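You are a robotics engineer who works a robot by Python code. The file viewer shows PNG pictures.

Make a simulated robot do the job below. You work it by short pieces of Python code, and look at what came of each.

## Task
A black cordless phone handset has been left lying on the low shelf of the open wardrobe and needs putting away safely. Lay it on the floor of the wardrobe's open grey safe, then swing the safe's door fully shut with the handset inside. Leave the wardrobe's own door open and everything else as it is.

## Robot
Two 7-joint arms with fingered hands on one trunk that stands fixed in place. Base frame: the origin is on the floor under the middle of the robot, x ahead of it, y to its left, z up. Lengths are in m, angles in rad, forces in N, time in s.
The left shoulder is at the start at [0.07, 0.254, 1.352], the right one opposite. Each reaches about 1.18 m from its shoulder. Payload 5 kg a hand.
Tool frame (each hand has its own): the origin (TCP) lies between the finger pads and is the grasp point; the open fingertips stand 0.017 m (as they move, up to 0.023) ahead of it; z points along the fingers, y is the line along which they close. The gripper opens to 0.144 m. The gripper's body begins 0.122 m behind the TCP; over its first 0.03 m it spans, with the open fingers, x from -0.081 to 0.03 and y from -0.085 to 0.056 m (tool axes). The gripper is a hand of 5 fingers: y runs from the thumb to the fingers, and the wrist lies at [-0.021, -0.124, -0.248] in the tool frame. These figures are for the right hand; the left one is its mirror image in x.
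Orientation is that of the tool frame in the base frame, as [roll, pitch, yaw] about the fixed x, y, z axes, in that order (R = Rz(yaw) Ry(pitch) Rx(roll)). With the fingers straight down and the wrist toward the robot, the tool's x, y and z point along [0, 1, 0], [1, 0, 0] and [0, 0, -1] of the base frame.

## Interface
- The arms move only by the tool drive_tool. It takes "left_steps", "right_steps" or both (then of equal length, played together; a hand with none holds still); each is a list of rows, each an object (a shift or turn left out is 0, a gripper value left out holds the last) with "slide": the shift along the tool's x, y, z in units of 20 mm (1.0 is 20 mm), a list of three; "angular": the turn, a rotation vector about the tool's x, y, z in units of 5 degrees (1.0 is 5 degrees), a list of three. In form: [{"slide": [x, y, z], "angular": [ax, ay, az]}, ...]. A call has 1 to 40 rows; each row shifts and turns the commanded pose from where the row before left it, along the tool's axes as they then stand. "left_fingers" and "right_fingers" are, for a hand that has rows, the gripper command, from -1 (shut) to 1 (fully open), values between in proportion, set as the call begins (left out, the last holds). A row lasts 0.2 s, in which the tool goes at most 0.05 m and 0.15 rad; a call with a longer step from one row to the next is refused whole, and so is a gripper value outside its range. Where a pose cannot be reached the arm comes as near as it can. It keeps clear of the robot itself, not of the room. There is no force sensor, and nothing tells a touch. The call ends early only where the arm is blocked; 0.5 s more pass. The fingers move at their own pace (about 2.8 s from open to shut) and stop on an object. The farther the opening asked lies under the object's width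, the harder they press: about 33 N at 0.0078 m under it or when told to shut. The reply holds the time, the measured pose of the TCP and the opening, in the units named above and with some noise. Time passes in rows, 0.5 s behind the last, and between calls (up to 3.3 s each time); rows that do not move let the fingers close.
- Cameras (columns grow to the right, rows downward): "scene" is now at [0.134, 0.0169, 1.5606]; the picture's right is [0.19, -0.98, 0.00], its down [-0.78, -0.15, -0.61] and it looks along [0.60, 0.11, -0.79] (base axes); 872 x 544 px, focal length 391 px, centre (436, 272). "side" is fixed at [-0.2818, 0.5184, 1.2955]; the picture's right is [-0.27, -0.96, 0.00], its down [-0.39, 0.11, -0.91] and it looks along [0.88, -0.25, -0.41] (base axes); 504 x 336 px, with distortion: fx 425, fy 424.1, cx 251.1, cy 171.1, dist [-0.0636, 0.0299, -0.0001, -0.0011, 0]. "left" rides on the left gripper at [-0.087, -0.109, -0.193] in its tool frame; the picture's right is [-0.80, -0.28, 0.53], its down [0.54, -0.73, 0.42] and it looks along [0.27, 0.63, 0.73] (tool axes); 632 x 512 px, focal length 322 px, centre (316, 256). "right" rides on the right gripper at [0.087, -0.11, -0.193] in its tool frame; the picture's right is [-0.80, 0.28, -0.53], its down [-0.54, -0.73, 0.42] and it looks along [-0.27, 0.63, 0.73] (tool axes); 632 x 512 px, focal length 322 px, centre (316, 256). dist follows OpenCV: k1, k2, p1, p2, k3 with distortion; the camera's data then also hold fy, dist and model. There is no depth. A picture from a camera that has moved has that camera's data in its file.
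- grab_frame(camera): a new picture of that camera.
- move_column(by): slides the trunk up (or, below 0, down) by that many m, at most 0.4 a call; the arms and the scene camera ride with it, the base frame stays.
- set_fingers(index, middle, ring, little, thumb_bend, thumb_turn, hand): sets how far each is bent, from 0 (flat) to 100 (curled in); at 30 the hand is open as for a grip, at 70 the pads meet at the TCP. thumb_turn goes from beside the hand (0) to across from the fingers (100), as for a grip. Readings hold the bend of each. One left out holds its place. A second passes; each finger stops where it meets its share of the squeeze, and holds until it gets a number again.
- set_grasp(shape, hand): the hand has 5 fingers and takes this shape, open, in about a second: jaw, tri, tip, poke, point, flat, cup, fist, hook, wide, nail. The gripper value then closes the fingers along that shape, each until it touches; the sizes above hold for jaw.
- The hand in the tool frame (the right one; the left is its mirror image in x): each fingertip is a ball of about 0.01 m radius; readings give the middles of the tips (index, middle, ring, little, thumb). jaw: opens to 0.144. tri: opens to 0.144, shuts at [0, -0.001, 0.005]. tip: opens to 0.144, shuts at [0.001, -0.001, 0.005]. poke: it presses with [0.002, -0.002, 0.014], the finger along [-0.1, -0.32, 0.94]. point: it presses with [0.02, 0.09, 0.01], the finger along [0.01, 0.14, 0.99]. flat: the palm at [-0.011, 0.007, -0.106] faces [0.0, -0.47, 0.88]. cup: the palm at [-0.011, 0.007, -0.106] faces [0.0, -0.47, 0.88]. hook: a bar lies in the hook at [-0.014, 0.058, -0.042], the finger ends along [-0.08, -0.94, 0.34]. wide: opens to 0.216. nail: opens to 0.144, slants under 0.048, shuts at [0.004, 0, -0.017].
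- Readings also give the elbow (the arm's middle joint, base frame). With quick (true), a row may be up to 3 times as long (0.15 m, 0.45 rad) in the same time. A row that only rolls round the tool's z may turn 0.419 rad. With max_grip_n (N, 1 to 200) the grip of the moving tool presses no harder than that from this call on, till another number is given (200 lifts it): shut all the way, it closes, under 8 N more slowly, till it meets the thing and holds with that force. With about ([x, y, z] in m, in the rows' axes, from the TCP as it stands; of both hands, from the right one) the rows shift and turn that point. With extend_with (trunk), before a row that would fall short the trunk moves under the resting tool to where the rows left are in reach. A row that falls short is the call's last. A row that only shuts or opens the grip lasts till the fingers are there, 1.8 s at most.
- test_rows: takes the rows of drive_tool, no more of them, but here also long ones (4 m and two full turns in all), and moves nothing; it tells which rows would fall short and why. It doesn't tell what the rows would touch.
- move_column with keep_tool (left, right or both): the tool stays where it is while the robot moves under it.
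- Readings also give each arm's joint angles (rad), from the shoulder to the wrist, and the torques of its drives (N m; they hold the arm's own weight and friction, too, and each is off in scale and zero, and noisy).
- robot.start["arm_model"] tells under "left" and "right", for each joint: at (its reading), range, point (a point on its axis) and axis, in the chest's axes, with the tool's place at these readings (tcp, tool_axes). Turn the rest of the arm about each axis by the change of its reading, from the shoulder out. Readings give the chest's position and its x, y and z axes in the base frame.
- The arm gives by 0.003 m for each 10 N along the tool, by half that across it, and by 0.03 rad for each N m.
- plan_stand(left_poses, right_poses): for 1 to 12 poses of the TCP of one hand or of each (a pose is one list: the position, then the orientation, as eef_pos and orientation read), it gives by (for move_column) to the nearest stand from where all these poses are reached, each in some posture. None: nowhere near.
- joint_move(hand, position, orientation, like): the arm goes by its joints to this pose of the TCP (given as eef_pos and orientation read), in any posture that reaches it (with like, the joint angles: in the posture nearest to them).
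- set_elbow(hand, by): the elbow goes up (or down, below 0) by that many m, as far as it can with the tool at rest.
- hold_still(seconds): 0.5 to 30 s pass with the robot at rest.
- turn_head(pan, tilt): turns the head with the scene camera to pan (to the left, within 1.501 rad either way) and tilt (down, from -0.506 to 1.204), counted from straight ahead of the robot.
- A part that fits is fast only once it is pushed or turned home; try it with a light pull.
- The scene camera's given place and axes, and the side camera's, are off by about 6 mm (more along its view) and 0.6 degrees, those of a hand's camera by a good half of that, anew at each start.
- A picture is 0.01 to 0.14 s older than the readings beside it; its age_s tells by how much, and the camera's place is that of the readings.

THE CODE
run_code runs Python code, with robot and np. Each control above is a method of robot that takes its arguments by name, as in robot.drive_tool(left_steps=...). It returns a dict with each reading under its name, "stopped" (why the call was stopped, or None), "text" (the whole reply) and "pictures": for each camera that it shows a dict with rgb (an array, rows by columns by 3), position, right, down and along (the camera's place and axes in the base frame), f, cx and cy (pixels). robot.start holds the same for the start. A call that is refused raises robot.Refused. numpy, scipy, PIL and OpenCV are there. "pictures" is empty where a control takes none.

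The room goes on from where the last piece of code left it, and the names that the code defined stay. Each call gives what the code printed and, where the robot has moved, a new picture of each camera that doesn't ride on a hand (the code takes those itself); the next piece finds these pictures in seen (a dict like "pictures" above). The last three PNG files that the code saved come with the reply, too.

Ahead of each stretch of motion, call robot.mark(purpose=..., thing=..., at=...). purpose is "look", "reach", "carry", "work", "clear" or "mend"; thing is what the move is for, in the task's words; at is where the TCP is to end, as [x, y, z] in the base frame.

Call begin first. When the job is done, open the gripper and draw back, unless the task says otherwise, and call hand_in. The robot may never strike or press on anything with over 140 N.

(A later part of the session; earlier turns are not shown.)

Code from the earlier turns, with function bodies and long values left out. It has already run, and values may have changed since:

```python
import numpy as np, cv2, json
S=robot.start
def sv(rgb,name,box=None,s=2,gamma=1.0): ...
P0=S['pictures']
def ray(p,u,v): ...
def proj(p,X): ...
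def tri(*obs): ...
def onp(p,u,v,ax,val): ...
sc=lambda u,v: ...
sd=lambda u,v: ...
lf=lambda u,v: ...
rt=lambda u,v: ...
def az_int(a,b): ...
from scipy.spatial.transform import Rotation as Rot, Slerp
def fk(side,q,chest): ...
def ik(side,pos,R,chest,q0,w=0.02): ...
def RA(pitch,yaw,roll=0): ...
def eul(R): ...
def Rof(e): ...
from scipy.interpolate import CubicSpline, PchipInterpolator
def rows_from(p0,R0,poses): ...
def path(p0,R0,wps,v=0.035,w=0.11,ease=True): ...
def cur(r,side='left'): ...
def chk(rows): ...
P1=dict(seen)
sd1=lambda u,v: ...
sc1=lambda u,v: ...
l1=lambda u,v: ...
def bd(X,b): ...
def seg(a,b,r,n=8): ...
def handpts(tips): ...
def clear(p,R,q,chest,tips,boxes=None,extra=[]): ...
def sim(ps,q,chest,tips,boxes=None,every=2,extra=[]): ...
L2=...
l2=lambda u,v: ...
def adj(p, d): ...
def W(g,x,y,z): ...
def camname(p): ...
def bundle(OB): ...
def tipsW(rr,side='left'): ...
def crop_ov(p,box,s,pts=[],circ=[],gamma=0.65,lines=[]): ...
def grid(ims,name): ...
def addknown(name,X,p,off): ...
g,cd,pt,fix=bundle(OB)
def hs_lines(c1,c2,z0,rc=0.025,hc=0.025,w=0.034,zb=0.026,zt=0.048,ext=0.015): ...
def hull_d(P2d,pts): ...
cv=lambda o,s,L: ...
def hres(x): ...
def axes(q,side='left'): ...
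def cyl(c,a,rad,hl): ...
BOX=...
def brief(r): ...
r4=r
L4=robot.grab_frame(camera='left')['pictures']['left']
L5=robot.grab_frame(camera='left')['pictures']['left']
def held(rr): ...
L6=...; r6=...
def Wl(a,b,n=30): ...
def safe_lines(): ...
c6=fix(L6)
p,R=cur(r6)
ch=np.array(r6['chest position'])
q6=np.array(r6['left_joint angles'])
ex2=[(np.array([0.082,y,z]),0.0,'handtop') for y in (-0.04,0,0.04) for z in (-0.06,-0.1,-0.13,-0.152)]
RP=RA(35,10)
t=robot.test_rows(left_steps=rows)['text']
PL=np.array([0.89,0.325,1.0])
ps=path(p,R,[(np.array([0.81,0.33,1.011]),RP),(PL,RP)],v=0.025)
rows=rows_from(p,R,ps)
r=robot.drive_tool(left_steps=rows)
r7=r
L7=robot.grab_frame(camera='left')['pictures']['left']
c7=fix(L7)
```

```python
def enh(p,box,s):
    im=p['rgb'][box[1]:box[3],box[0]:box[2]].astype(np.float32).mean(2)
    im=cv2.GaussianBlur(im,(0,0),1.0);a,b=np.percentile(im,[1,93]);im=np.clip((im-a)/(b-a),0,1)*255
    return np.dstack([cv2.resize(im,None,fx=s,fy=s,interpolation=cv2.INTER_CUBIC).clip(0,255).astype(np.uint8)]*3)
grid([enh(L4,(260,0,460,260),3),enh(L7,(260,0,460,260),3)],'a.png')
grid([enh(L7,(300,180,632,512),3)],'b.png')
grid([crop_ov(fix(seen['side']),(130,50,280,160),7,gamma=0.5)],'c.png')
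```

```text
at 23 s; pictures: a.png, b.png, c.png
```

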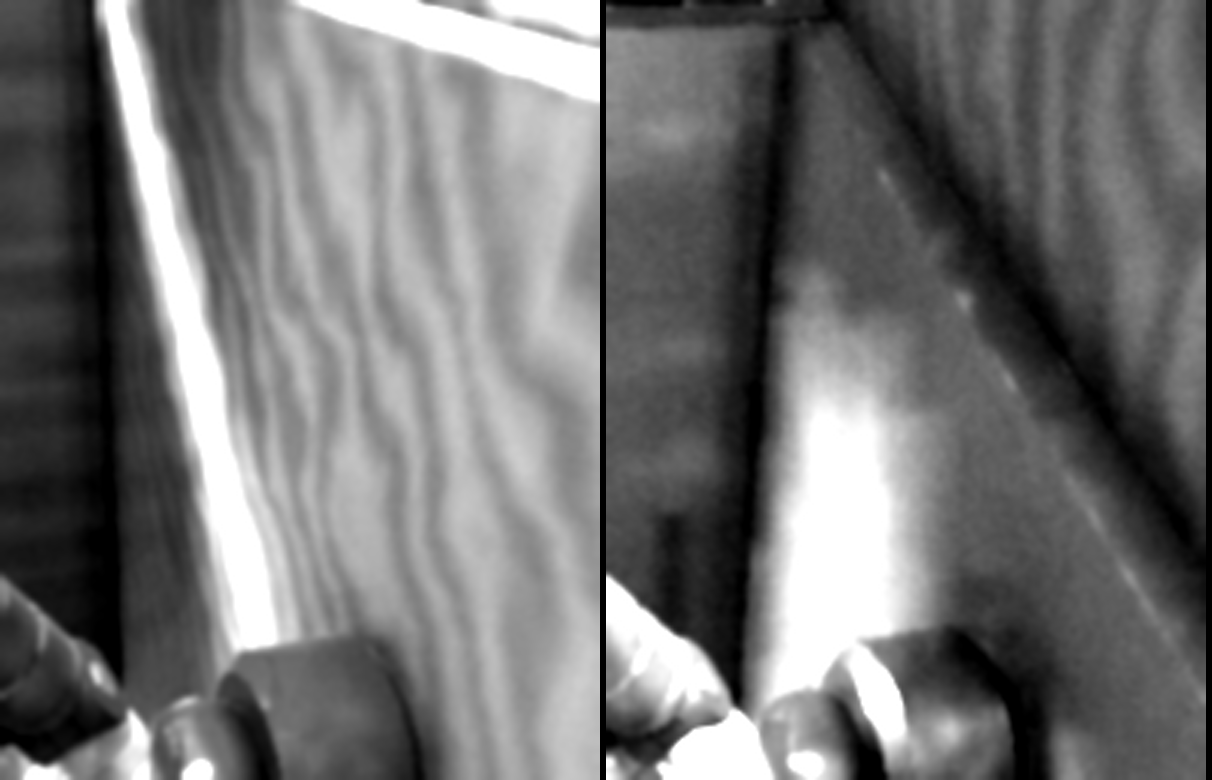

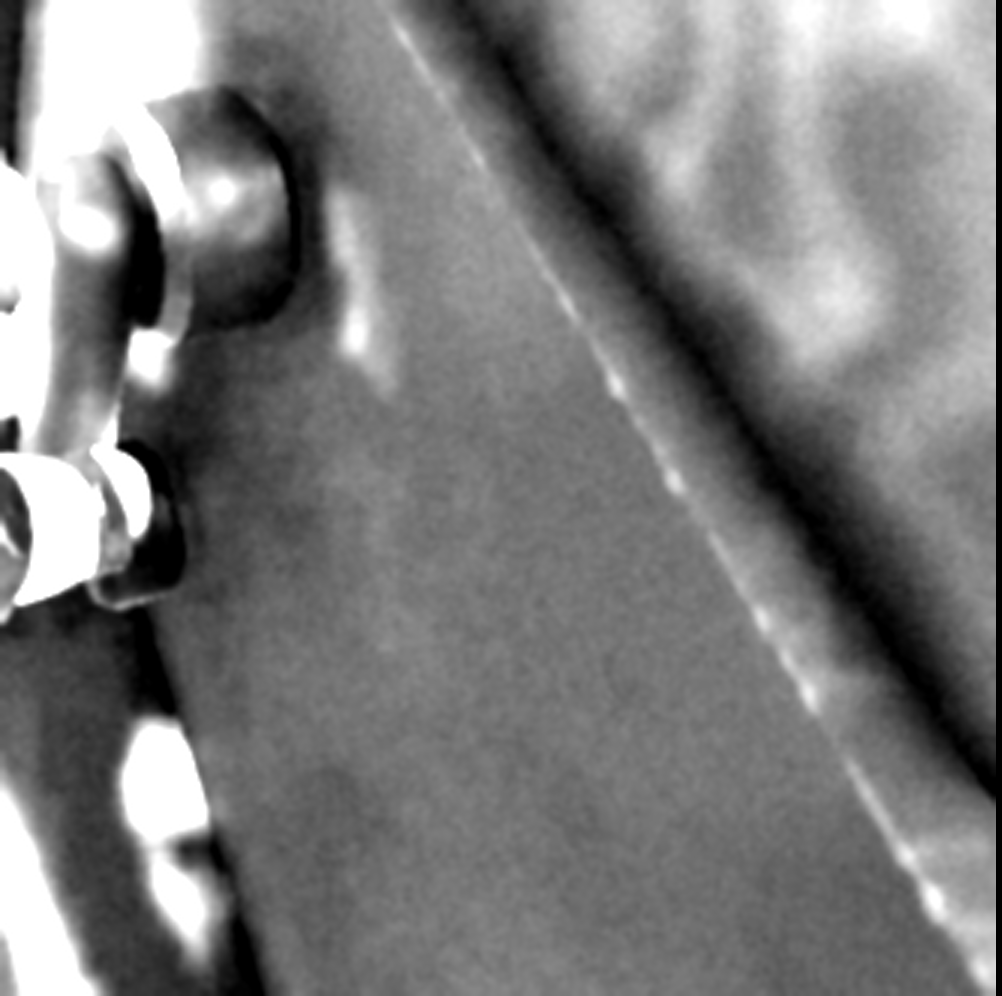

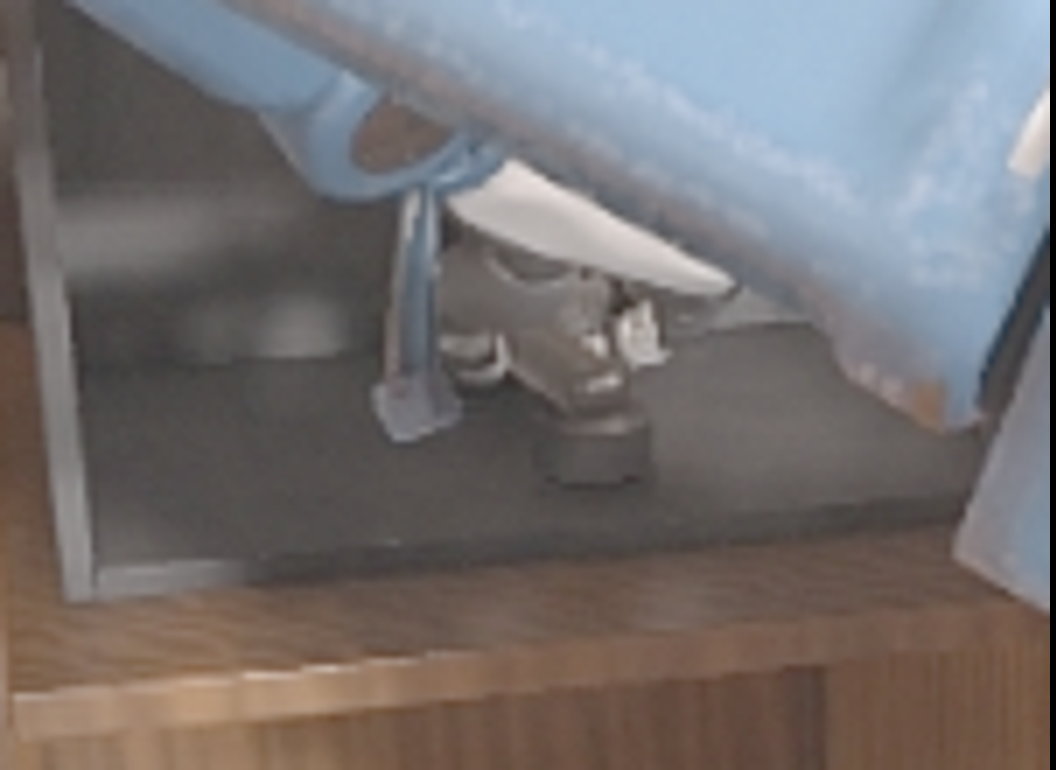

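```python
c4=fix(L4)
a=[onp(c4,260+u/3,v/3,1,g['yr']-0.001) for u,v in [(96,60),(110,400),(120,650)]];print('shelf',a)
b=[onp(c7,260+(u-606)/3,v/3,1,g['ysr']+g['th']-0.001) for u,v in [(792,60),(765,400),(745,680)]];print('safe floor',b)
print('sill',[onp(c7,300+u/3,180+v/3,0,g['xsf']) for u,v in [(400,30),(615,385),(935,900)]])
print('front',[onp(c4,260+u/3,v/3,0,g['xf']) for u,v in [(300,5),(600,100)]])
print('offset at pick',r4['left_eef_pos'][2]-np.mean(a,0)[2],'now',r7['left_eef_pos'][2]-np.mean(b,0)[2])
print(tri((c7,280+(1160-686)/4,180+300/4),(fix(seen['side']),130+592/7,50+487/7)))
```

```text
shelf [array([0.694, 0.114, 0.518]), array([0.794, 0.114, 0.519]), array([0.908, 0.114, 0.519])]
safe floor [array([0.774, 0.149, 0.958]), array([0.87 , 0.149, 0.958]), array([1.02 , 0.149, 0.957])]
sill [array([0.766, 0.321, 0.959]), array([0.766, 0.377, 0.96 ]), array([0.766, 0.429, 0.96 ])]
front [array([0.67 , 0.234, 0.506]), array([0.67 , 0.33 , 0.505])]
offset at pick 0.035733333333333284 now 0.04380000000000017
(array([0.84, 0.31, 0.95]), [np.float64(0.0023), np.float64(0.0023)])
at 23 s; pictures: none, as the robot has not moved
```

```python
p,R=cur(r7)
robot.mark(purpose='carry',thing='black cordless phone handset',at=[0.89,0.324,0.993])
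rows=rows_from(p,R,[(p+[0,0,-0.004],R),(p+[0,0,-0.0065],R),(p+[0,0,-0.008],R)])
r=robot.drive_tool(left_steps=rows);brief(r);r8=r
L8=robot.grab_frame(camera='left')['pictures']['left']
robot.mark(purpose='clear',thing='black cordless phone handset',at=[0.89,0.324,0.993])
r=robot.drive_tool(left_steps=[{'slide':[0,0,0]}],left_fingers=0.2);brief(r);r9=r
L9=robot.grab_frame(camera='left')['pictures']['left']
grid([crop_ov(x,(280,180,430,430),3,gamma=0.45) for x in (L7,L8,L9)],'b.png')
```

```text
None pos [0.888 0.324 0.997] ori [3.132, -0.961, 0.184] w 0.0222 bend [64.0, 64.0, 67.0, 67.0, 64.0, 100.0]
q [-0.871, 2.251, 0.59, 1.775, 1.155, -0.026, -0.382] tq [36.05, 14.28, 18.02, -5.58, -0.03, 1.16, 0.3] elb [0.326, 0.6052, 1.3294] chest [0.007, -0.0002, 1.157] R [0.7066, -0.2537, 1.2183]
tips [[0.8924, 0.3036, 0.987], [0.9051, 0.305, 1.0069], [0.9126, 0.3122, 1.029], [0.9121, 0.3094, 1.056], [0.8878, 0.346, 0.995]]
None pos [0.89  0.325 0.993] ori [3.135, -0.961, 0.182] w 0.0851 bend [46.0, 46.0, 46.0, 46.0, 47.0, 100.0]
q [-0.88, 2.248, 0.595, 1.775, 1.152, -0.03, -0.382] tq [37.58, 13.37, 19.06, -6.15, -0.07, 1.88, 0.39] elb [0.3273, 0.603, 1.3273] chest [0.0073, 0.0, 1.1569] R [0.7069, -0.2536, 1.2181]
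tips [[0.8995, 0.2731, 0.9832], [0.9124, 0.2745, 1.0036], [0.9214, 0.2759, 1.0252], [0.9196, 0.2737, 1.0532], [0.8834, 0.3788, 0.9907]]
at 26 s; pictures: scene, side, b.png
```

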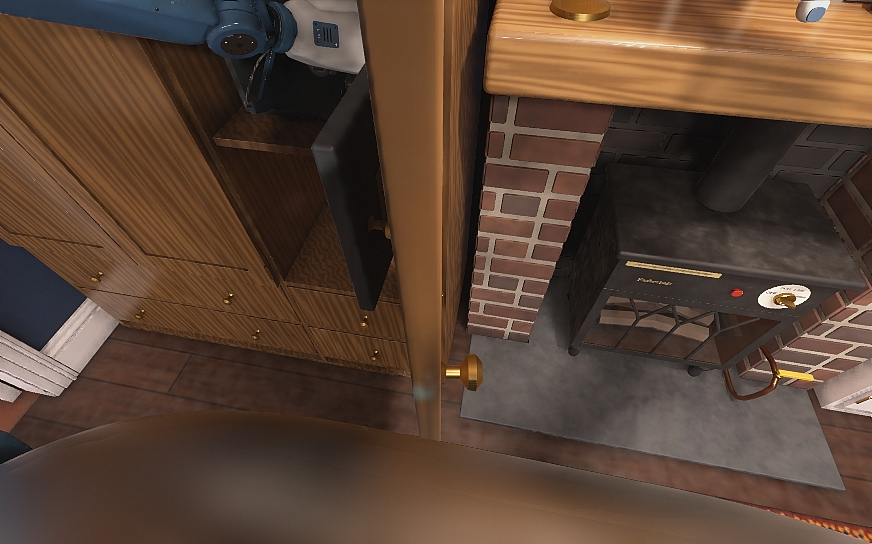

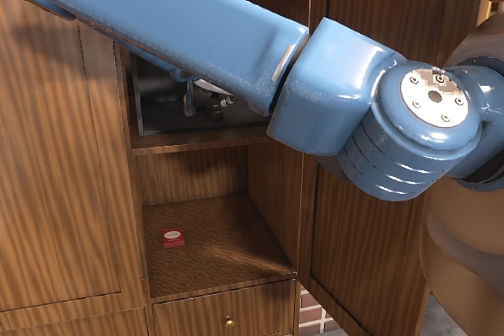

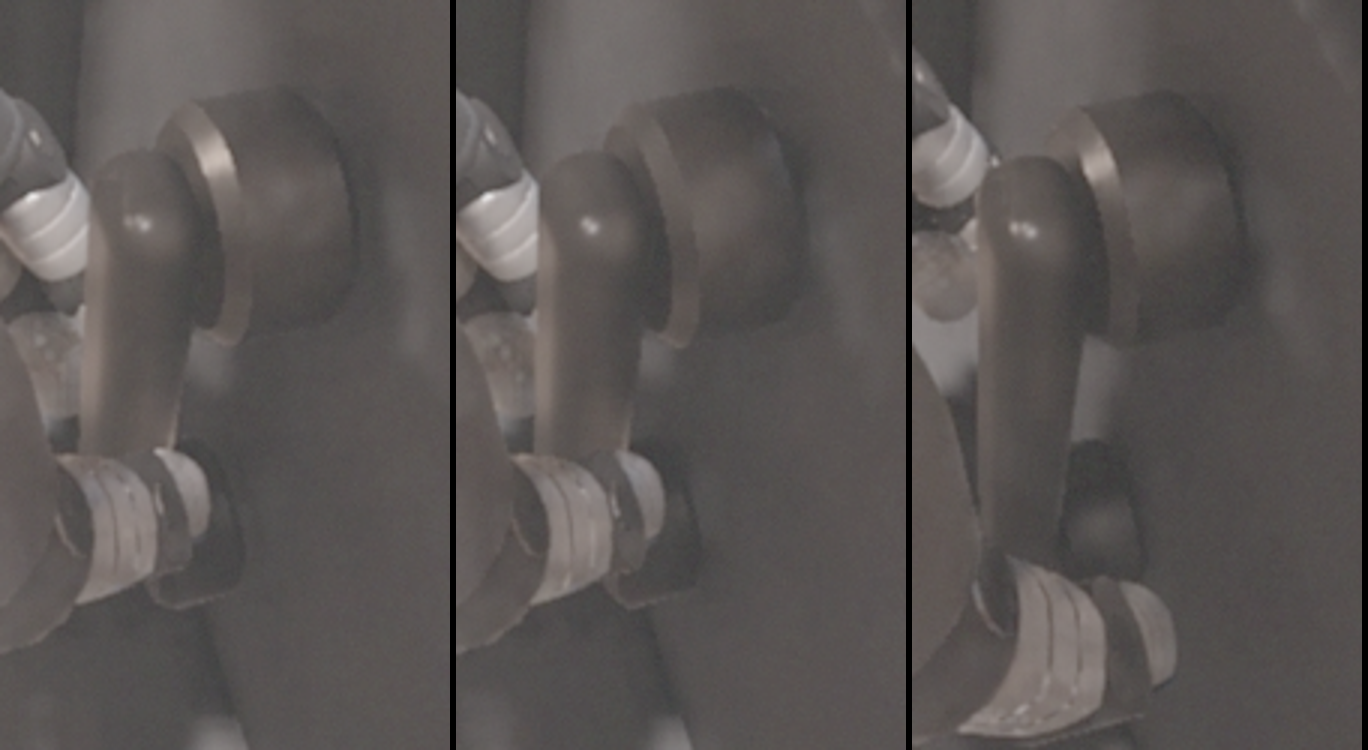

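```python
cS=fix(P1['scene'])
print('plate',[onp(cS,190+u/3,v/3,1,0.14) for u,v in [(583,480),(563,525),(582,640)]],'knob base',onp(cS,190+548/3,670/3,1,0.141))
print('door hinge end (L6)',onp(c6,675/2,357/2,1,0.156),onp(c6,530/2,380/2,1,0.156),'top',onp(c6,0,18,1,0.157),onp(c6,107,184,1,0.157))
print('wdoor',az_int(ray(fix(P0['scene']),385,150),ray(fix(P0['side']),1040/2.5,800/2.5)),[onp(fix(L2),u/2,v/2,2,0.497) for u,v in [(684,155),(683,0)]])
H=np.array([0.747,0.138]);PH0=np.radians(179.4);PH1=np.radians(89.67)
def Rd(al,t,roll=0):
    t=np.radians(t);R=np.array([[0,1,0],[np.cos(t),0,np.sin(t)],[np.sin(t),0,-np.cos(t)]]).T
    return Rot.from_euler('z',al,degrees=True).as_matrix()@R
TIPS=np.array(S['left_fingertips'])
def fingers_open():
    F=[]
    for t,kn in zip(TIPS[:4],[(-0.012,0.06,-0.095),(0.016,0.063,-0.095),(0.04,0.06,-0.095),(0.066,0.05,-0.10)]):
        dip=t+[0,0.006,-0.018];pip=t+[0,0.009,-0.05]
        F+=[(t,0.01),((t+dip)/2,0.0102),(dip,0.011),((dip+pip)/2,0.011),(pip,0.012)]+seg(pip,kn,0.013,4)[1:]
    return F
FO=fingers_open()
def door_pose(b,al,t,rad,z,gap=0.0):
    ph=PH0+(PH1-PH0)*b/90; e=np.array([np.cos(ph),np.sin(ph),0]); n=np.array([-np.sin(ph),np.cos(ph),0])
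    R=Rd(al,t); p=np.r_[H,z]+e*rad-R@TIPS[1]
    ds=[]
    for a,rr in FO:
        X=p+R@a; h=X[2]-1.186
        if h<rr: ds.append((X-np.r_[H,0])@n-(rr if h<=0 else np.sqrt(rr*rr-h*h)))
    return p+n*(gap-min(ds)),R
def door_dist(X,b):
    ph=PH0+(PH1-PH0)*b/90; e=np.array([np.cos(ph),np.sin(ph),0]); n=np.array([-np.sin(ph),np.cos(ph),0])
    Y=np.c_[(X-np.r_[H,0])@e,(X-np.r_[H,0])@n,X[:,2]]
    return bd(Y,([0,-0.018,0.952],[0.381,0,1.186])),bd(Y,([0.325,0,1.055],[0.37,0.04,1.095]))
KB=[0,20,45,70,90];KA=[-85,-72,-48,-22,-5];KT=[0,0,10,28,42];KR=[0.315,0.313,0.307,0.298,0.29];KZ=[1.145,1.145,1.143,1.14,1.138]
fA,fT,fR,fZ=[PchipInterpolator(KB,k) for k in (KA,KT,KR,KZ)]
dp=lambda b,gap=0:door_pose(b,float(fA(b)),float(fT(b)),float(fR(b)),float(fZ(b)),gap)
p,R=cur(r9);ch=np.array(r9['chest position']);q9=np.array(r9['left_joint angles'])
pD,RD=dp(0,0.012);print(pD)
wps=[(np.array([0.82,0.32,1.004]),RA(35,9)),(np.array([0.72,0.32,1.03]),RA(37,7)),(np.array([0.56,0.315,1.16]),RA(64,5)),(np.array([0.465,0.275,1.235]),RA(85,5)),(pD+[0,0,0.085],RD)]
ps=path(p,R,wps,v=0.035)
BOX['handset']=([0.795,0.285,0.96],[0.985,0.365,1.003])
B2={k:v for k,v in BOX.items() if k!='handset'}
exF=[(a,rr,'F') for a,rr in FO]
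q=sim(ps,q9,ch,TIPS,B2,extra=ex2+exF,every=1)
rows=rows_from(p,R,ps);print(chk(rows));print(robot.test_rows(left_steps=rows)['text'])
B3={k:v for k,v in B2.items() if k!='safedoor'}
ps2=[(pD,RD)]+[dp(b) for b in np.arange(0,91,7.5)]
for b,(pp,RR) in zip([0]+list(np.arange(0,91,7.5)),ps2):
    q,e1,e2=ik('left',pp,RR,ch,q);c,pts=clear(pp,RR,q,ch,TIPS,B3,exF)
    hp=[h for h in handpts(TIPS) if h[2]!='finger'];X=np.array([pp+RR@h[0] for h in hp]);rr=np.array([h[1] for h in hp]);d1,d2=door_dist(X,b);d1=d1-rr
    XF=np.array([pp+RR@a for a,_ in FO]);dk=min((door_dist(XF,b)[1]-0.011).min(),(d2-rr).min())
    print(b,pp,q.round(2),round(e1,3),pts[3].round(2),c[:2],'door',round(d1.min(),3),hp[d1.argmin()][2],'knob',round(dk,3))
print(robot.test_rows(left_steps=rows_from(p,R,ps+ps2))['text'])
```

```text
plate [array([0.465, 0.14 , 1.104]), array([0.439, 0.14 , 1.105]), array([0.441, 0.14 , 1.048])] knob base [0.407 0.141 1.066]
door hinge end (L6) [0.748 0.156 0.953] [0.748 0.156 1.04 ] top [0.573 0.157 1.185] [0.706 0.157 1.186]
wdoor (array([0.22 , 0.051, 1.497]), array([0.22 , 0.051, 0.715])) [array([0.651, 0.086, 0.497]), array([0.583, 0.076, 0.497])]
[0.408 0.193 1.151]
0 [0.878 0.324 0.994] [-0.86  2.25  0.57  1.79  1.16 -0.02 -0.38] 0.0 elb [0.32 0.61 1.33] [(0.012, 'safefloor', 'finger'), (0.024, 'midshelf', 'finger'), (0.027, 'safetop', 'palm')]
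1 [0.853 0.321 0.998] [-0.83  2.19  0.59  1.86  1.13 -0.07 -0.39] 0.0 elb [0.3  0.62 1.32] [(0.016, 'safefloor', 'finger'), (0.024, 'safetop', 'handtop'), (0.028, 'midshelf', 'finger')]
2 [0.821 0.32  1.004] [-0.78  2.12  0.58  1.95  1.11 -0.12 -0.4 ] 0.0 elb [0.28 0.64 1.32] [(0.022, 'safefloor', 'finger'), (0.024, 'safetop', 'handtop'), (0.034, 'midshelf', 'finger')]
3 [0.787 0.32  1.011] [-0.68  2.09  0.51  2.03  1.14 -0.14 -0.42] 0.0 elb [0.25 0.65 1.32] [(0.028, 'safefloor', 'finger'), (0.034, 'safetop', 'palm'), (0.04, 'midshelf', 'finger')]
4 [0.754 0.32  1.019] [-0.56  2.07  0.4   2.1   1.19 -0.14 -0.46] 0.0 elb [0.22 0.66 1.34] [(0.036, 'safefloor', 'finger'), (0.043, 'safetop', 'palm'), (0.048, 'midshelf', 'finger')]
5 [0.723 0.32  1.029] [-0.41  2.08  0.27  2.17  1.25 -0.12 -0.5 ] 0.0 elb [0.2  0.66 1.36] [(0.054, 'safedoor', 'F'), (0.056, 'safefloor', 'finger'), (0.058, 'midshelf', 'finger')]
6 [0.695 0.32  1.043] [-0.25  2.34  0.01  2.2   1.24  0.12 -0.29] 0.0 elb [0.19 0.59 1.46] [(0.054, 'safedoor', 'F'), (0.067, 'safetop', 'handtop'), (0.072, 'midshelf', 'finger')]
7 [0.668 0.32  1.061] [-0.18  2.56 -0.13  2.21  1.15  0.32 -0.05] 0.0 elb [0.17 0.51 1.53] [(0.054, 'safedoor', 'F'), (0.072, 'safetop', 'finger'), (0.074, 'upshelf', 'handtop')]
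8 [0.642 0.319 1.083] [-0.09  2.57 -0.13  2.21  0.77  0.35  0.4 ] 0.0 elb [0.14 0.51 1.54] [(0.054, 'safedoor', 'F'), (0.068, 'upshelf', 'handtop'), (0.08, 'safetop', 'finger')]
9 [0.617 0.318 1.107] [-0.02  2.57 -0.13  2.2   0.46  0.43  0.77] 0.0 elb [0.11 0.51 1.54] [(0.053, 'safedoor', 'F'), (0.058, 'upshelf', 'palm'), (0.096, 'safetop', 'finger')]
10 [0.592 0.317 1.131] [ 0.05  2.57 -0.12  2.18  0.28  0.53  1.02] 0.0 elb [0.09 0.51 1.54] [(0.053, 'safedoor', 'F'), (0.058, 'upshelf', 'palm'), (0.108, 'wdoor2', 'F')]
11 [0.567 0.315 1.154] [ 0.1   2.57 -0.11  2.16  0.18  0.65  1.19] 0.0 elb [0.07 0.51 1.55] [(0.052, 'safedoor', 'F'), (0.068, 'upshelf', 'palm'), (0.107, 'wdoor2', 'F')]
12 [0.542 0.312 1.176] [ 0.14  2.57 -0.09  2.13  0.11  0.77  1.34] 0.0 elb [0.05 0.51 1.55] [(0.053, 'safedoor', 'F'), (0.078, 'upshelf', 'handtop'), (0.104, 'wdoor2', 'F')]
13 [0.516 0.304 1.202] [ 0.17  2.57 -0.05  2.1   0.07  0.9   1.48] 0.0 elb [0.04 0.51 1.55] [(0.051, 'safedoor', 'F'), (0.093, 'upshelf', 'handtop'), (0.096, 'wdoor2', 'F')]
14 [0.491 0.291 1.224] [ 0.18  2.57 -0.    2.07  0.06  1.01  1.6 ] 0.0 elb [0.04 0.51 1.55] [(0.047, 'safedoor', 'finger'), (0.084, 'wdoor2', 'F'), (0.111, 'upshelf', 'handtop')]
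15 [0.467 0.277 1.235] [0.18 2.57 0.04 2.06 0.07 1.1  1.69] 0.0 elb [0.04 0.51 1.55] [(0.043, 'safedoor', 'finger'), (0.069, 'wdoor2', 'F'), (0.1, 'wdoor1', 'F')]
16 [0.447 0.257 1.235] [0.19 2.57 0.07 2.09 0.07 1.1  1.75] 0.0 elb [0.03 0.5  1.55] [(0.034, 'safedoor', 'finger'), (0.05, 'wdoor2', 'F'), (0.08, 'wdoor1', 'F')]
17 [0.427 0.23  1.236] [0.2  2.57 0.12 2.13 0.09 1.09 1.82] 0.0 elb [0.03 0.5  1.55] [(0.023, 'wdoor2', 'F'), (0.031, 'safedoor', 'finger'), (0.052, 'wdoor1', 'F')]
18 [0.414 0.205 1.236] [0.2  2.57 0.18 2.16 0.1  1.07 1.88] 0.0 elb [0.03 0.5  1.55] [(-0.001, 'wdoor2', 'F'), (0.028, 'wdoor1', 'F'), (0.033, 'safedoor', 'finger')]
19 [0.408 0.193 1.236] [0.19 2.57 0.21 2.17 0.1  1.06 1.91] 0.0 elb [0.03 0.5  1.55] [(-0.013, 'wdoor2', 'F'), (0.016, 'wdoor1', 'F'), (0.038, 'safedoor', 'finger')]
(20, np.float64(0.0375), np.float64(0.096))
every row is in reach
left fingertips at the last pose, as now bent (base frame): [[0.406, 0.138, 1.23], [0.43, 0.139, 1.231], [0.452, 0.141, 1.236], [0.475, 0.141, 1.253], [0.404, 0.246, 1.233]]
0 [0.408 0.193 1.151] [0.12 2.53 0.16 2.31 0.05 0.87 1.84] 0.0 [0.06 0.52 1.54] [(-0.013, 'wdoor2', 'F'), (0.016, 'wdoor1', 'F')] door 0.035 palm knob 0.04
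0.0 [0.408 0.205 1.151] [0.14 2.52 0.13 2.3  0.04 0.89 1.83] 0.0 [0.05 0.52 1.54] [(-0.001, 'wdoor2', 'F'), (0.028, 'wdoor1', 'F')] door 0.033 palm knob 0.04
7.5 [0.403 0.235 1.151] [0.22 2.51 0.03 2.31 0.01 0.9  1.85] 0.0 [0.03 0.53 1.53] [(0.033, 'wdoor2', 'F'), (0.058, 'wdoor1', 'F')] door 0.035 palm knob 0.04
15.0 [0.399 0.265 1.151] [ 0.29  2.52 -0.07  2.32 -0.01  0.9   1.87] 0.0 [-0.    0.53  1.53] [(0.064, 'wdoor2', 'F'), (0.089, 'wdoor1', 'F')] door 0.037 palm knob 0.04
22.5 [0.399 0.293 1.151] [ 0.35  2.54 -0.17  2.32 -0.02  0.9   1.89] 0.0 [-0.02  0.52  1.52] [(0.093, 'wdoor2', 'F'), (0.119, 'wdoor1', 'F')] door 0.038 palm knob 0.041
30.0 [0.402 0.319 1.147] [ 0.41  2.54 -0.28  2.33 -0.02  0.86  1.91] 0.0 [-0.05  0.52  1.52] [(0.121, 'wdoor2', 'F'), (0.15, 'wdoor1', 'F')] door 0.038 palm knob 0.041
37.5 [0.41  0.344 1.141] [ 0.46  2.53 -0.4   2.34 -0.    0.78  1.92] 0.0 [-0.07  0.53  1.5 ] [(0.152, 'wdoor2', 'F'), (0.165, 'upshelf', 'palm')] door 0.037 palm knob 0.042
45.0 [0.425 0.368 1.135] [ 0.5   2.52 -0.49  2.34  0.01  0.69  1.92] 0.0 [-0.08  0.54  1.49] [(0.152, 'upshelf', 'F'), (0.168, 'wdoor1', 'upper')] door 0.035 palm knob 0.042
52.5 [0.45  0.39  1.127] [ 0.53  2.49 -0.57  2.35  0.04  0.56  1.93] 0.0 [-0.08  0.55  1.48] [(0.134, 'upshelf', 'F'), (0.155, 'leftwall', 'palm')] door 0.033 palm knob 0.042
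60.0 [0.485 0.407 1.118] [ 0.55  2.43 -0.62  2.36  0.06  0.38  1.93] 0.0 [-0.08  0.57  1.46] [(0.113, 'upshelf', 'F'), (0.119, 'leftwall', 'palm')] door 0.032 palm knob 0.041
67.5 [0.529 0.42  1.109] [ 0.54  2.33 -0.63  2.37  0.08  0.16  1.93] 0.0 [-0.06  0.61  1.43] [(0.082, 'leftwall', 'finger'), (0.089, 'upshelf', 'F')] door 0.036 palm knob 0.041
75.0 [0.578 0.426 1.102] [ 0.48  2.22 -0.59  2.38  0.08 -0.07  1.93] 0.0 [-0.03  0.64  1.4 ] [(0.05, 'leftwall', 'palm'), (0.07, 'upshelf', 'F')] door 0.044 palm knob 0.04
82.5 [0.625 0.424 1.094] [ 0.39  2.1  -0.5   2.38  0.07 -0.33  1.92] 0.0 [0.02 0.67 1.37] [(0.03, 'leftwall', 'palm'), (0.063, 'safetop', 'finger')] door 0.057 palm knob 0.039
90.0 [0.672 0.417 1.087] [ 0.19  1.96 -0.3   2.37  0.05 -0.58  1.88] 0.0 [0.07 0.69 1.32] [(0.028, 'safetop', 'F'), (0.031, 'leftwall', 'palm')] door 0.063 palm knob 0.039
every row is in reach
left fingertips at the last pose, as now bent (base frame): [[0.715, 0.405, 1.119], [0.717, 0.429, 1.12], [0.716, 0.452, 1.124], [0.708, 0.475, 1.138], [0.635, 0.42, 1.049]]
at 26 s; pictures: scene, side
```

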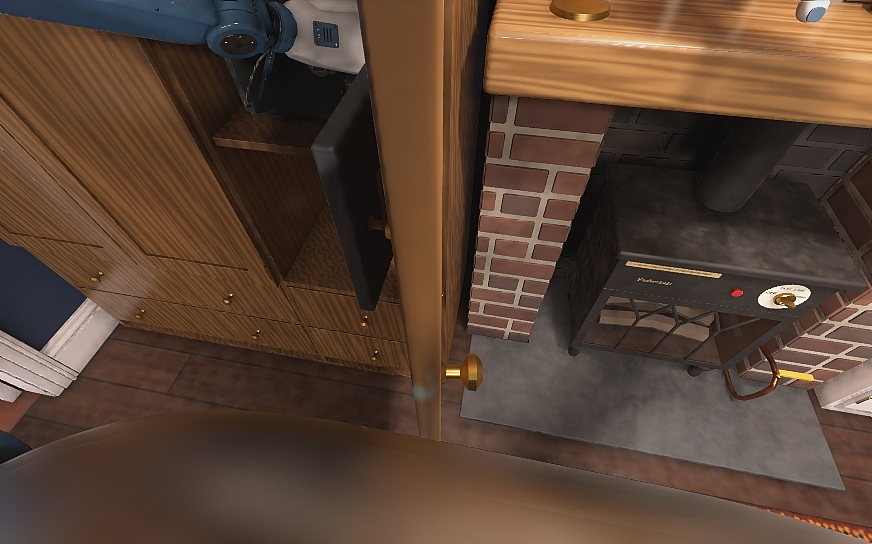

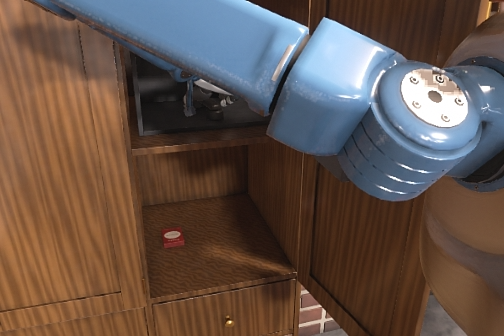

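```python
def az_fit(obs):
    A=np.zeros((2,2));b=np.zeros(2)
    for c,u,v in obs:
        o,d=ray(c,u,v);d=d[:2]/np.linalg.norm(d[:2]);M=np.eye(2)-np.outer(d,d);A+=M;b+=M@o[:2]
    return np.linalg.solve(A,b)
print('hinge edge inner',az_fit([(c6,360,70.5),(c6,632,45),(fix(L2),342,77.5),(fix(L2),0,111),(fix(P0['side']),100+815/4,20+560/4)]))
print('L6 only w/ x=0.652',onp(c6,360,70.5,0,0.652),onp(fix(L2),342,77.5,0,0.652),onp(fix(P0['side']),100+815/4,20+560/4,0,0.652))
print('side panel front',onp(c6,355,92,0,0.67),onp(c6,355,83,0,0.67))
def tryp(wps,show=False):
    ps=path(p,R,wps,v=0.035);q=q9.copy();Q=[];mc=(9,)
    for pp,RR in ps:
        q,e1,e2=ik('left',pp,RR,ch,q);c,pts=clear(pp,RR,q,ch,TIPS,{k:v for k,v in B2.items() if k not in('wdoor2','wdoor1','safefloor')},ex2+exF);Q.append(np.r_[q,pts[3][2]]);mc=min(mc,c[0])
    Q=np.array(Q);print('n',len(ps),'maxq2',Q[:,1].max().round(2),'maxstep',np.abs(np.diff(Q[:,:7],axis=0)).max().round(2),'end',Q[-1].round(2),mc)
    return ps
for yw in (5,-10,-25):
  for xb in (0.62,0.56):
    print(yw,xb,end=' ')
    tryp([(np.array([0.82,0.32,1.004]),RA(35,9)),(np.array([0.72,0.325,1.03]),RA(35,min(5,yw+10))),(np.array([xb,0.33,1.12]),RA(35,yw)),(np.array([0.465,0.28,1.235]),RA(70,yw/2)),(pD+[0,0,0.085],RD)])
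```

```text
hinge edge inner [0.643 0.12 ]
L6 only w/ x=0.652 [0.652 0.104 0.923] [0.652 0.082 0.496] [0.652 0.115 0.882]
side panel front [0.67  0.112 0.928] [0.67  0.095 0.922]
5 0.62 n 20 maxq2 2.57 maxstep 0.5 end [0.19 2.57 0.21 2.17 0.1  1.06 1.9  1.55] (0.023, 'safetop', 'handtop')
5 0.56 n 21 maxq2 2.57 maxstep 0.55 end [0.19 2.57 0.21 2.17 0.1  1.06 1.9  1.55] (0.023, 'safetop', 'handtop')
-10 0.62 n 21 maxq2 2.57 maxstep 0.34 end [0.19 2.57 0.21 2.17 0.1  1.06 1.9  1.55] (0.023, 'safetop', 'handtop')
-10 0.56 n 22 maxq2 2.57 maxstep 0.36 end [0.19 2.57 0.21 2.17 0.1  1.06 1.9  1.55] (0.024, 'midshelf', 'finger')
-25 0.62 n 22 maxq2 2.57 maxstep 0.3 end [0.19 2.57 0.21 2.17 0.1  1.06 1.9  1.55] (0.023, 'safetop', 'handtop')
-25 0.56 n 24 maxq2 2.57 maxstep 0.3 end [0.19 2.57 0.21 2.17 0.1  1.06 1.9  1.55] (0.023, 'safetop', 'handtop')
at 26 s; pictures: none, as the robot has not moved
```

```python
KA=[-90,-74,-48,-20,0];KR=[0.325,0.321,0.312,0.302,0.295]
fA,fT,fR,fZ=[PchipInterpolator(KB,k) for k in (KA,KT,KR,KZ)]
pD,RD=dp(0,0.011);print(pD,(TIPS@RD.T+pD))
ps=tryp([(np.array([0.82,0.319,1.004]),RA(35,9)),(np.array([0.72,0.32,1.03]),RA(35,4)),(np.array([0.575,0.32,1.14]),RA(52,-4)),(np.array([0.46,0.28,1.228]),RA(82,-2)),(pD+[0,0,0.075],RD)])
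rows=rows_from(p,R,ps);print(chk(rows));t=robot.test_rows(left_steps=rows)['text'];print(t)
if 'every row is in reach' in t:
    robot.mark(purpose='clear',thing='black cordless phone handset',at=[float(a) for a in ps[5][0]])
    r=robot.drive_tool(left_steps=rows[:6],left_fingers=1);brief(r);r10=r
    L10=robot.grab_frame(camera='left')['pictures']['left']
    grid([crop_ov(fix(L10),(0,0,632,512),2,lines=safe_lines(),gamma=0.45)],'a.png')
```

```text
[0.405 0.2   1.151] [[0.396 0.119 1.146]
 [0.422 0.118 1.145]
 [0.444 0.116 1.151]
 [0.466 0.12  1.177]
 [0.406 0.282 1.148]]
n 20 maxq2 2.57 maxstep 0.28 end [0.17 2.57 0.19 2.17 0.11 1.1  1.8  1.55] (0.023, 'safedoor', 'finger')
(20, np.float64(0.0354), np.float64(0.107))
every row is in reach
left fingertips at the last pose, as now bent (base frame): [[0.398, 0.145, 1.221], [0.422, 0.144, 1.221], [0.445, 0.144, 1.226], [0.467, 0.142, 1.243], [0.406, 0.252, 1.223]]
None pos [0.72  0.32  1.029] ori [-3.133, -0.956, 0.058] w 0.1389 bend [32.0, 30.0, 30.0, 31.0, 19.0, 97.0]
q [-0.464, 1.955, 0.379, 2.176, 1.539, -0.201, -0.899] tq [24.86, 21.66, 18.17, -3.41, -0.1, 2.7, 0.35] elb [0.1839, 0.6822, 1.305] chest [0.0067, 0.0015, 1.1563] R [0.7069, -0.2532, 1.2182]
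tips [[0.7253, 0.2452, 1.0186], [0.7384, 0.2386, 1.0379], [0.7481, 0.2381, 1.0598], [0.7395, 0.2426, 1.0928], [0.7158, 0.4023, 1.0277]]
at 28 s; pictures: scene, side, a.png
```

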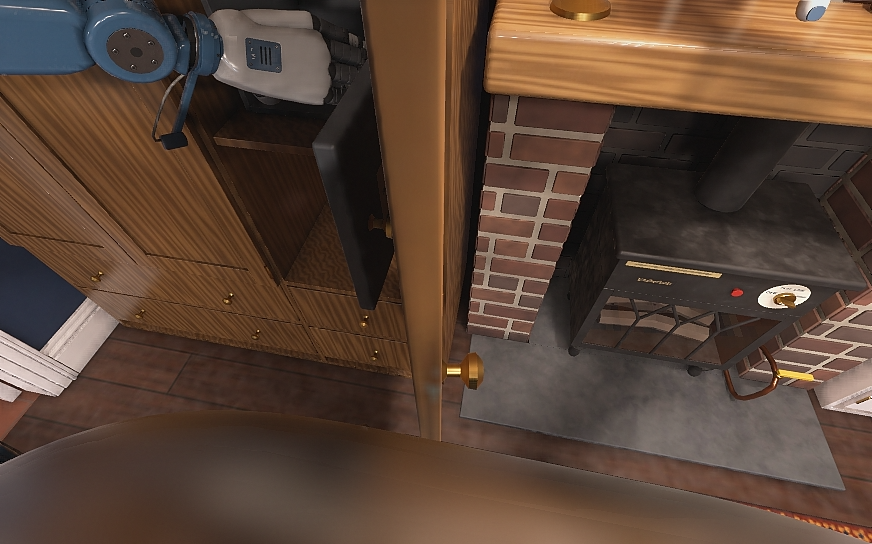

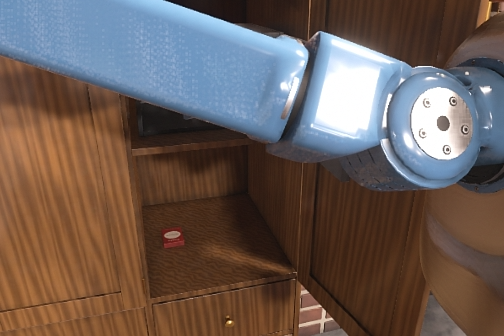

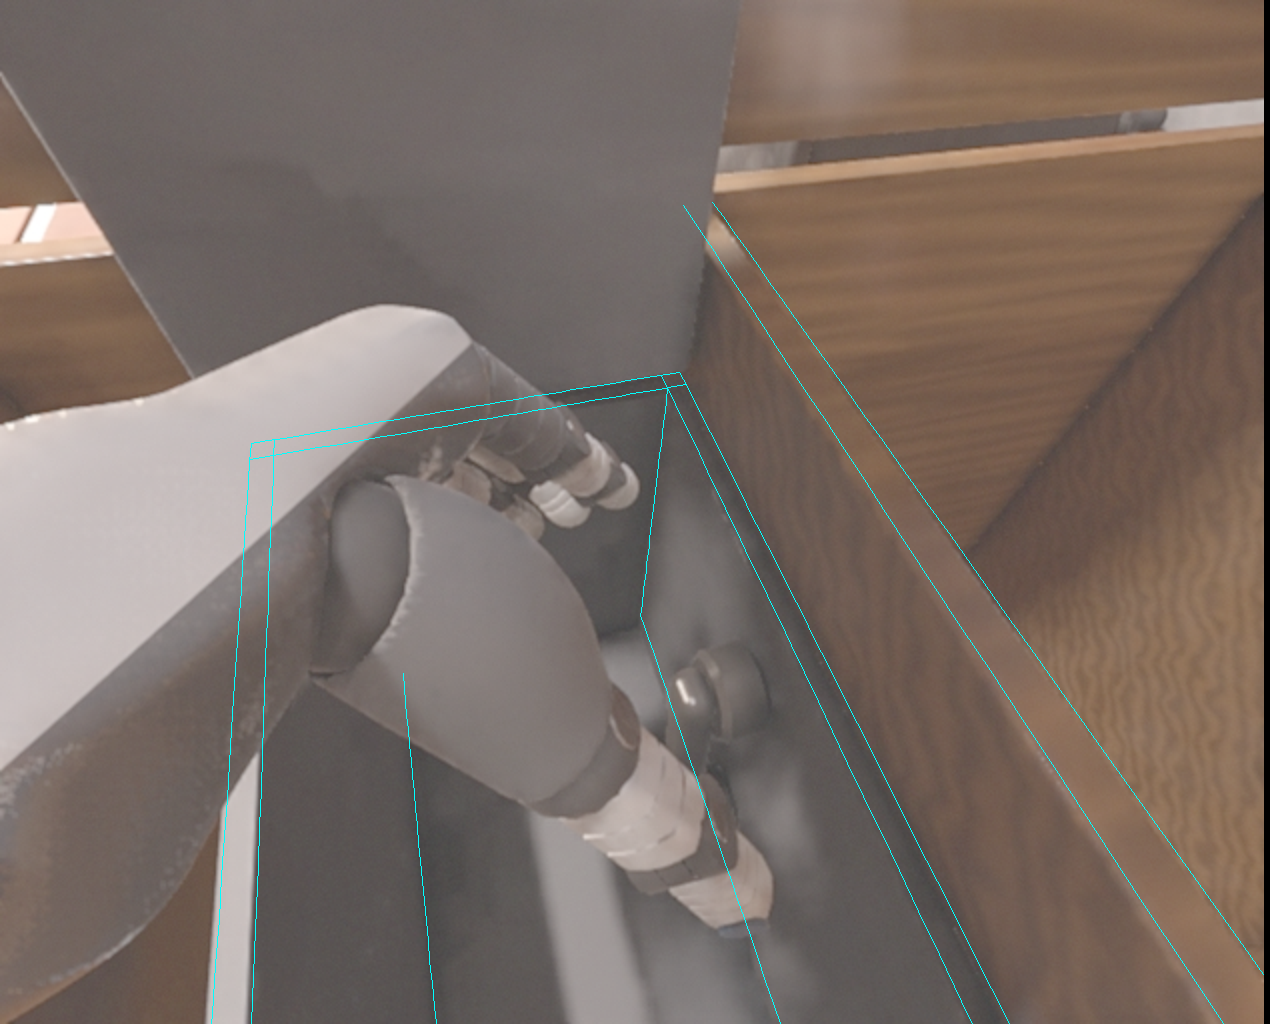

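```python
print('near cup front',onp(fix(L10),385,345,2,0.9594))
p,R=cur(r10);q9=np.array(r10['left_joint angles'])
ps=tryp([(np.array([0.575,0.32,1.14]),RA(52,-4)),(np.array([0.46,0.28,1.228]),RA(82,-2)),(pD+[0,0.002,0.07],RD)])
rows=rows_from(p,R,ps);print(chk(rows));t=robot.test_rows(left_steps=rows)['text'];print(t)
if 'every row is in reach' in t:
    robot.mark(purpose='reach',thing="safe's door",at=[float(a) for a in pD])
    r=robot.drive_tool(left_steps=rows);brief(r);r11=r
    L11=robot.grab_frame(camera='left')['pictures']['left']
    def door_lines(b):
        ph=PH0+(PH1-PH0)*b/90; e=np.array([np.cos(ph),np.sin(ph),0]); n=np.array([-np.sin(ph),np.cos(ph),0]);o=np.r_[H,0];Z=np.array([0,0,1.])
        ln=lambda a,b:np.linspace(a,b,20)
        out=[]
        for k in (0,-0.018):
            for z in (0.953,1.186): out.append(ln(o+n*k+Z*z,o+n*k+e*0.379+Z*z))
            out.append(ln(o+n*k+e*0.379+Z*0.953,o+n*k+e*0.379+Z*1.186))
        return out
    grid([crop_ov(fix(L11),(0,0,632,512),2,lines=door_lines(0),gamma=0.6)],'a.png')
```

```text
near cup front [0.813 0.323 0.959]
n 15 maxq2 2.12 maxstep 0.15 end [-0.14  2.12  0.72  2.18  2.76 -1.16 -0.76  1.41] (0.019, 'safedoor', 'finger')
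(15, np.float64(0.0347), np.float64(0.106))
every row is in reach
left fingertips at the last pose, as now bent (base frame): [[0.399, 0.124, 1.216], [0.423, 0.118, 1.216], [0.446, 0.117, 1.221], [0.468, 0.122, 1.247], [0.406, 0.282, 1.218]]
None pos [0.406 0.2   1.221] ori [3.138, 0.002, 0.001] w 0.1389 bend [32.0, 30.0, 30.0, 31.0, 19.0, 97.0]
q [-0.143, 2.112, 0.737, 2.189, 2.749, -1.154, -0.747] tq [15.57, 17.78, 12.74, -11.55, 1.35, 1.35, 0.18] elb [0.133, 0.6431, 1.4083] chest [0.0049, -0.001, 1.1577] R [0.7068, -0.2538, 1.2182]
tips [[0.3984, 0.1246, 1.2151], [0.4215, 0.1173, 1.216], [0.4449, 0.1163, 1.2206], [0.4671, 0.1217, 1.2464], [0.4054, 0.2821, 1.2187]]
at 32 s; pictures: scene, side, a.png
```

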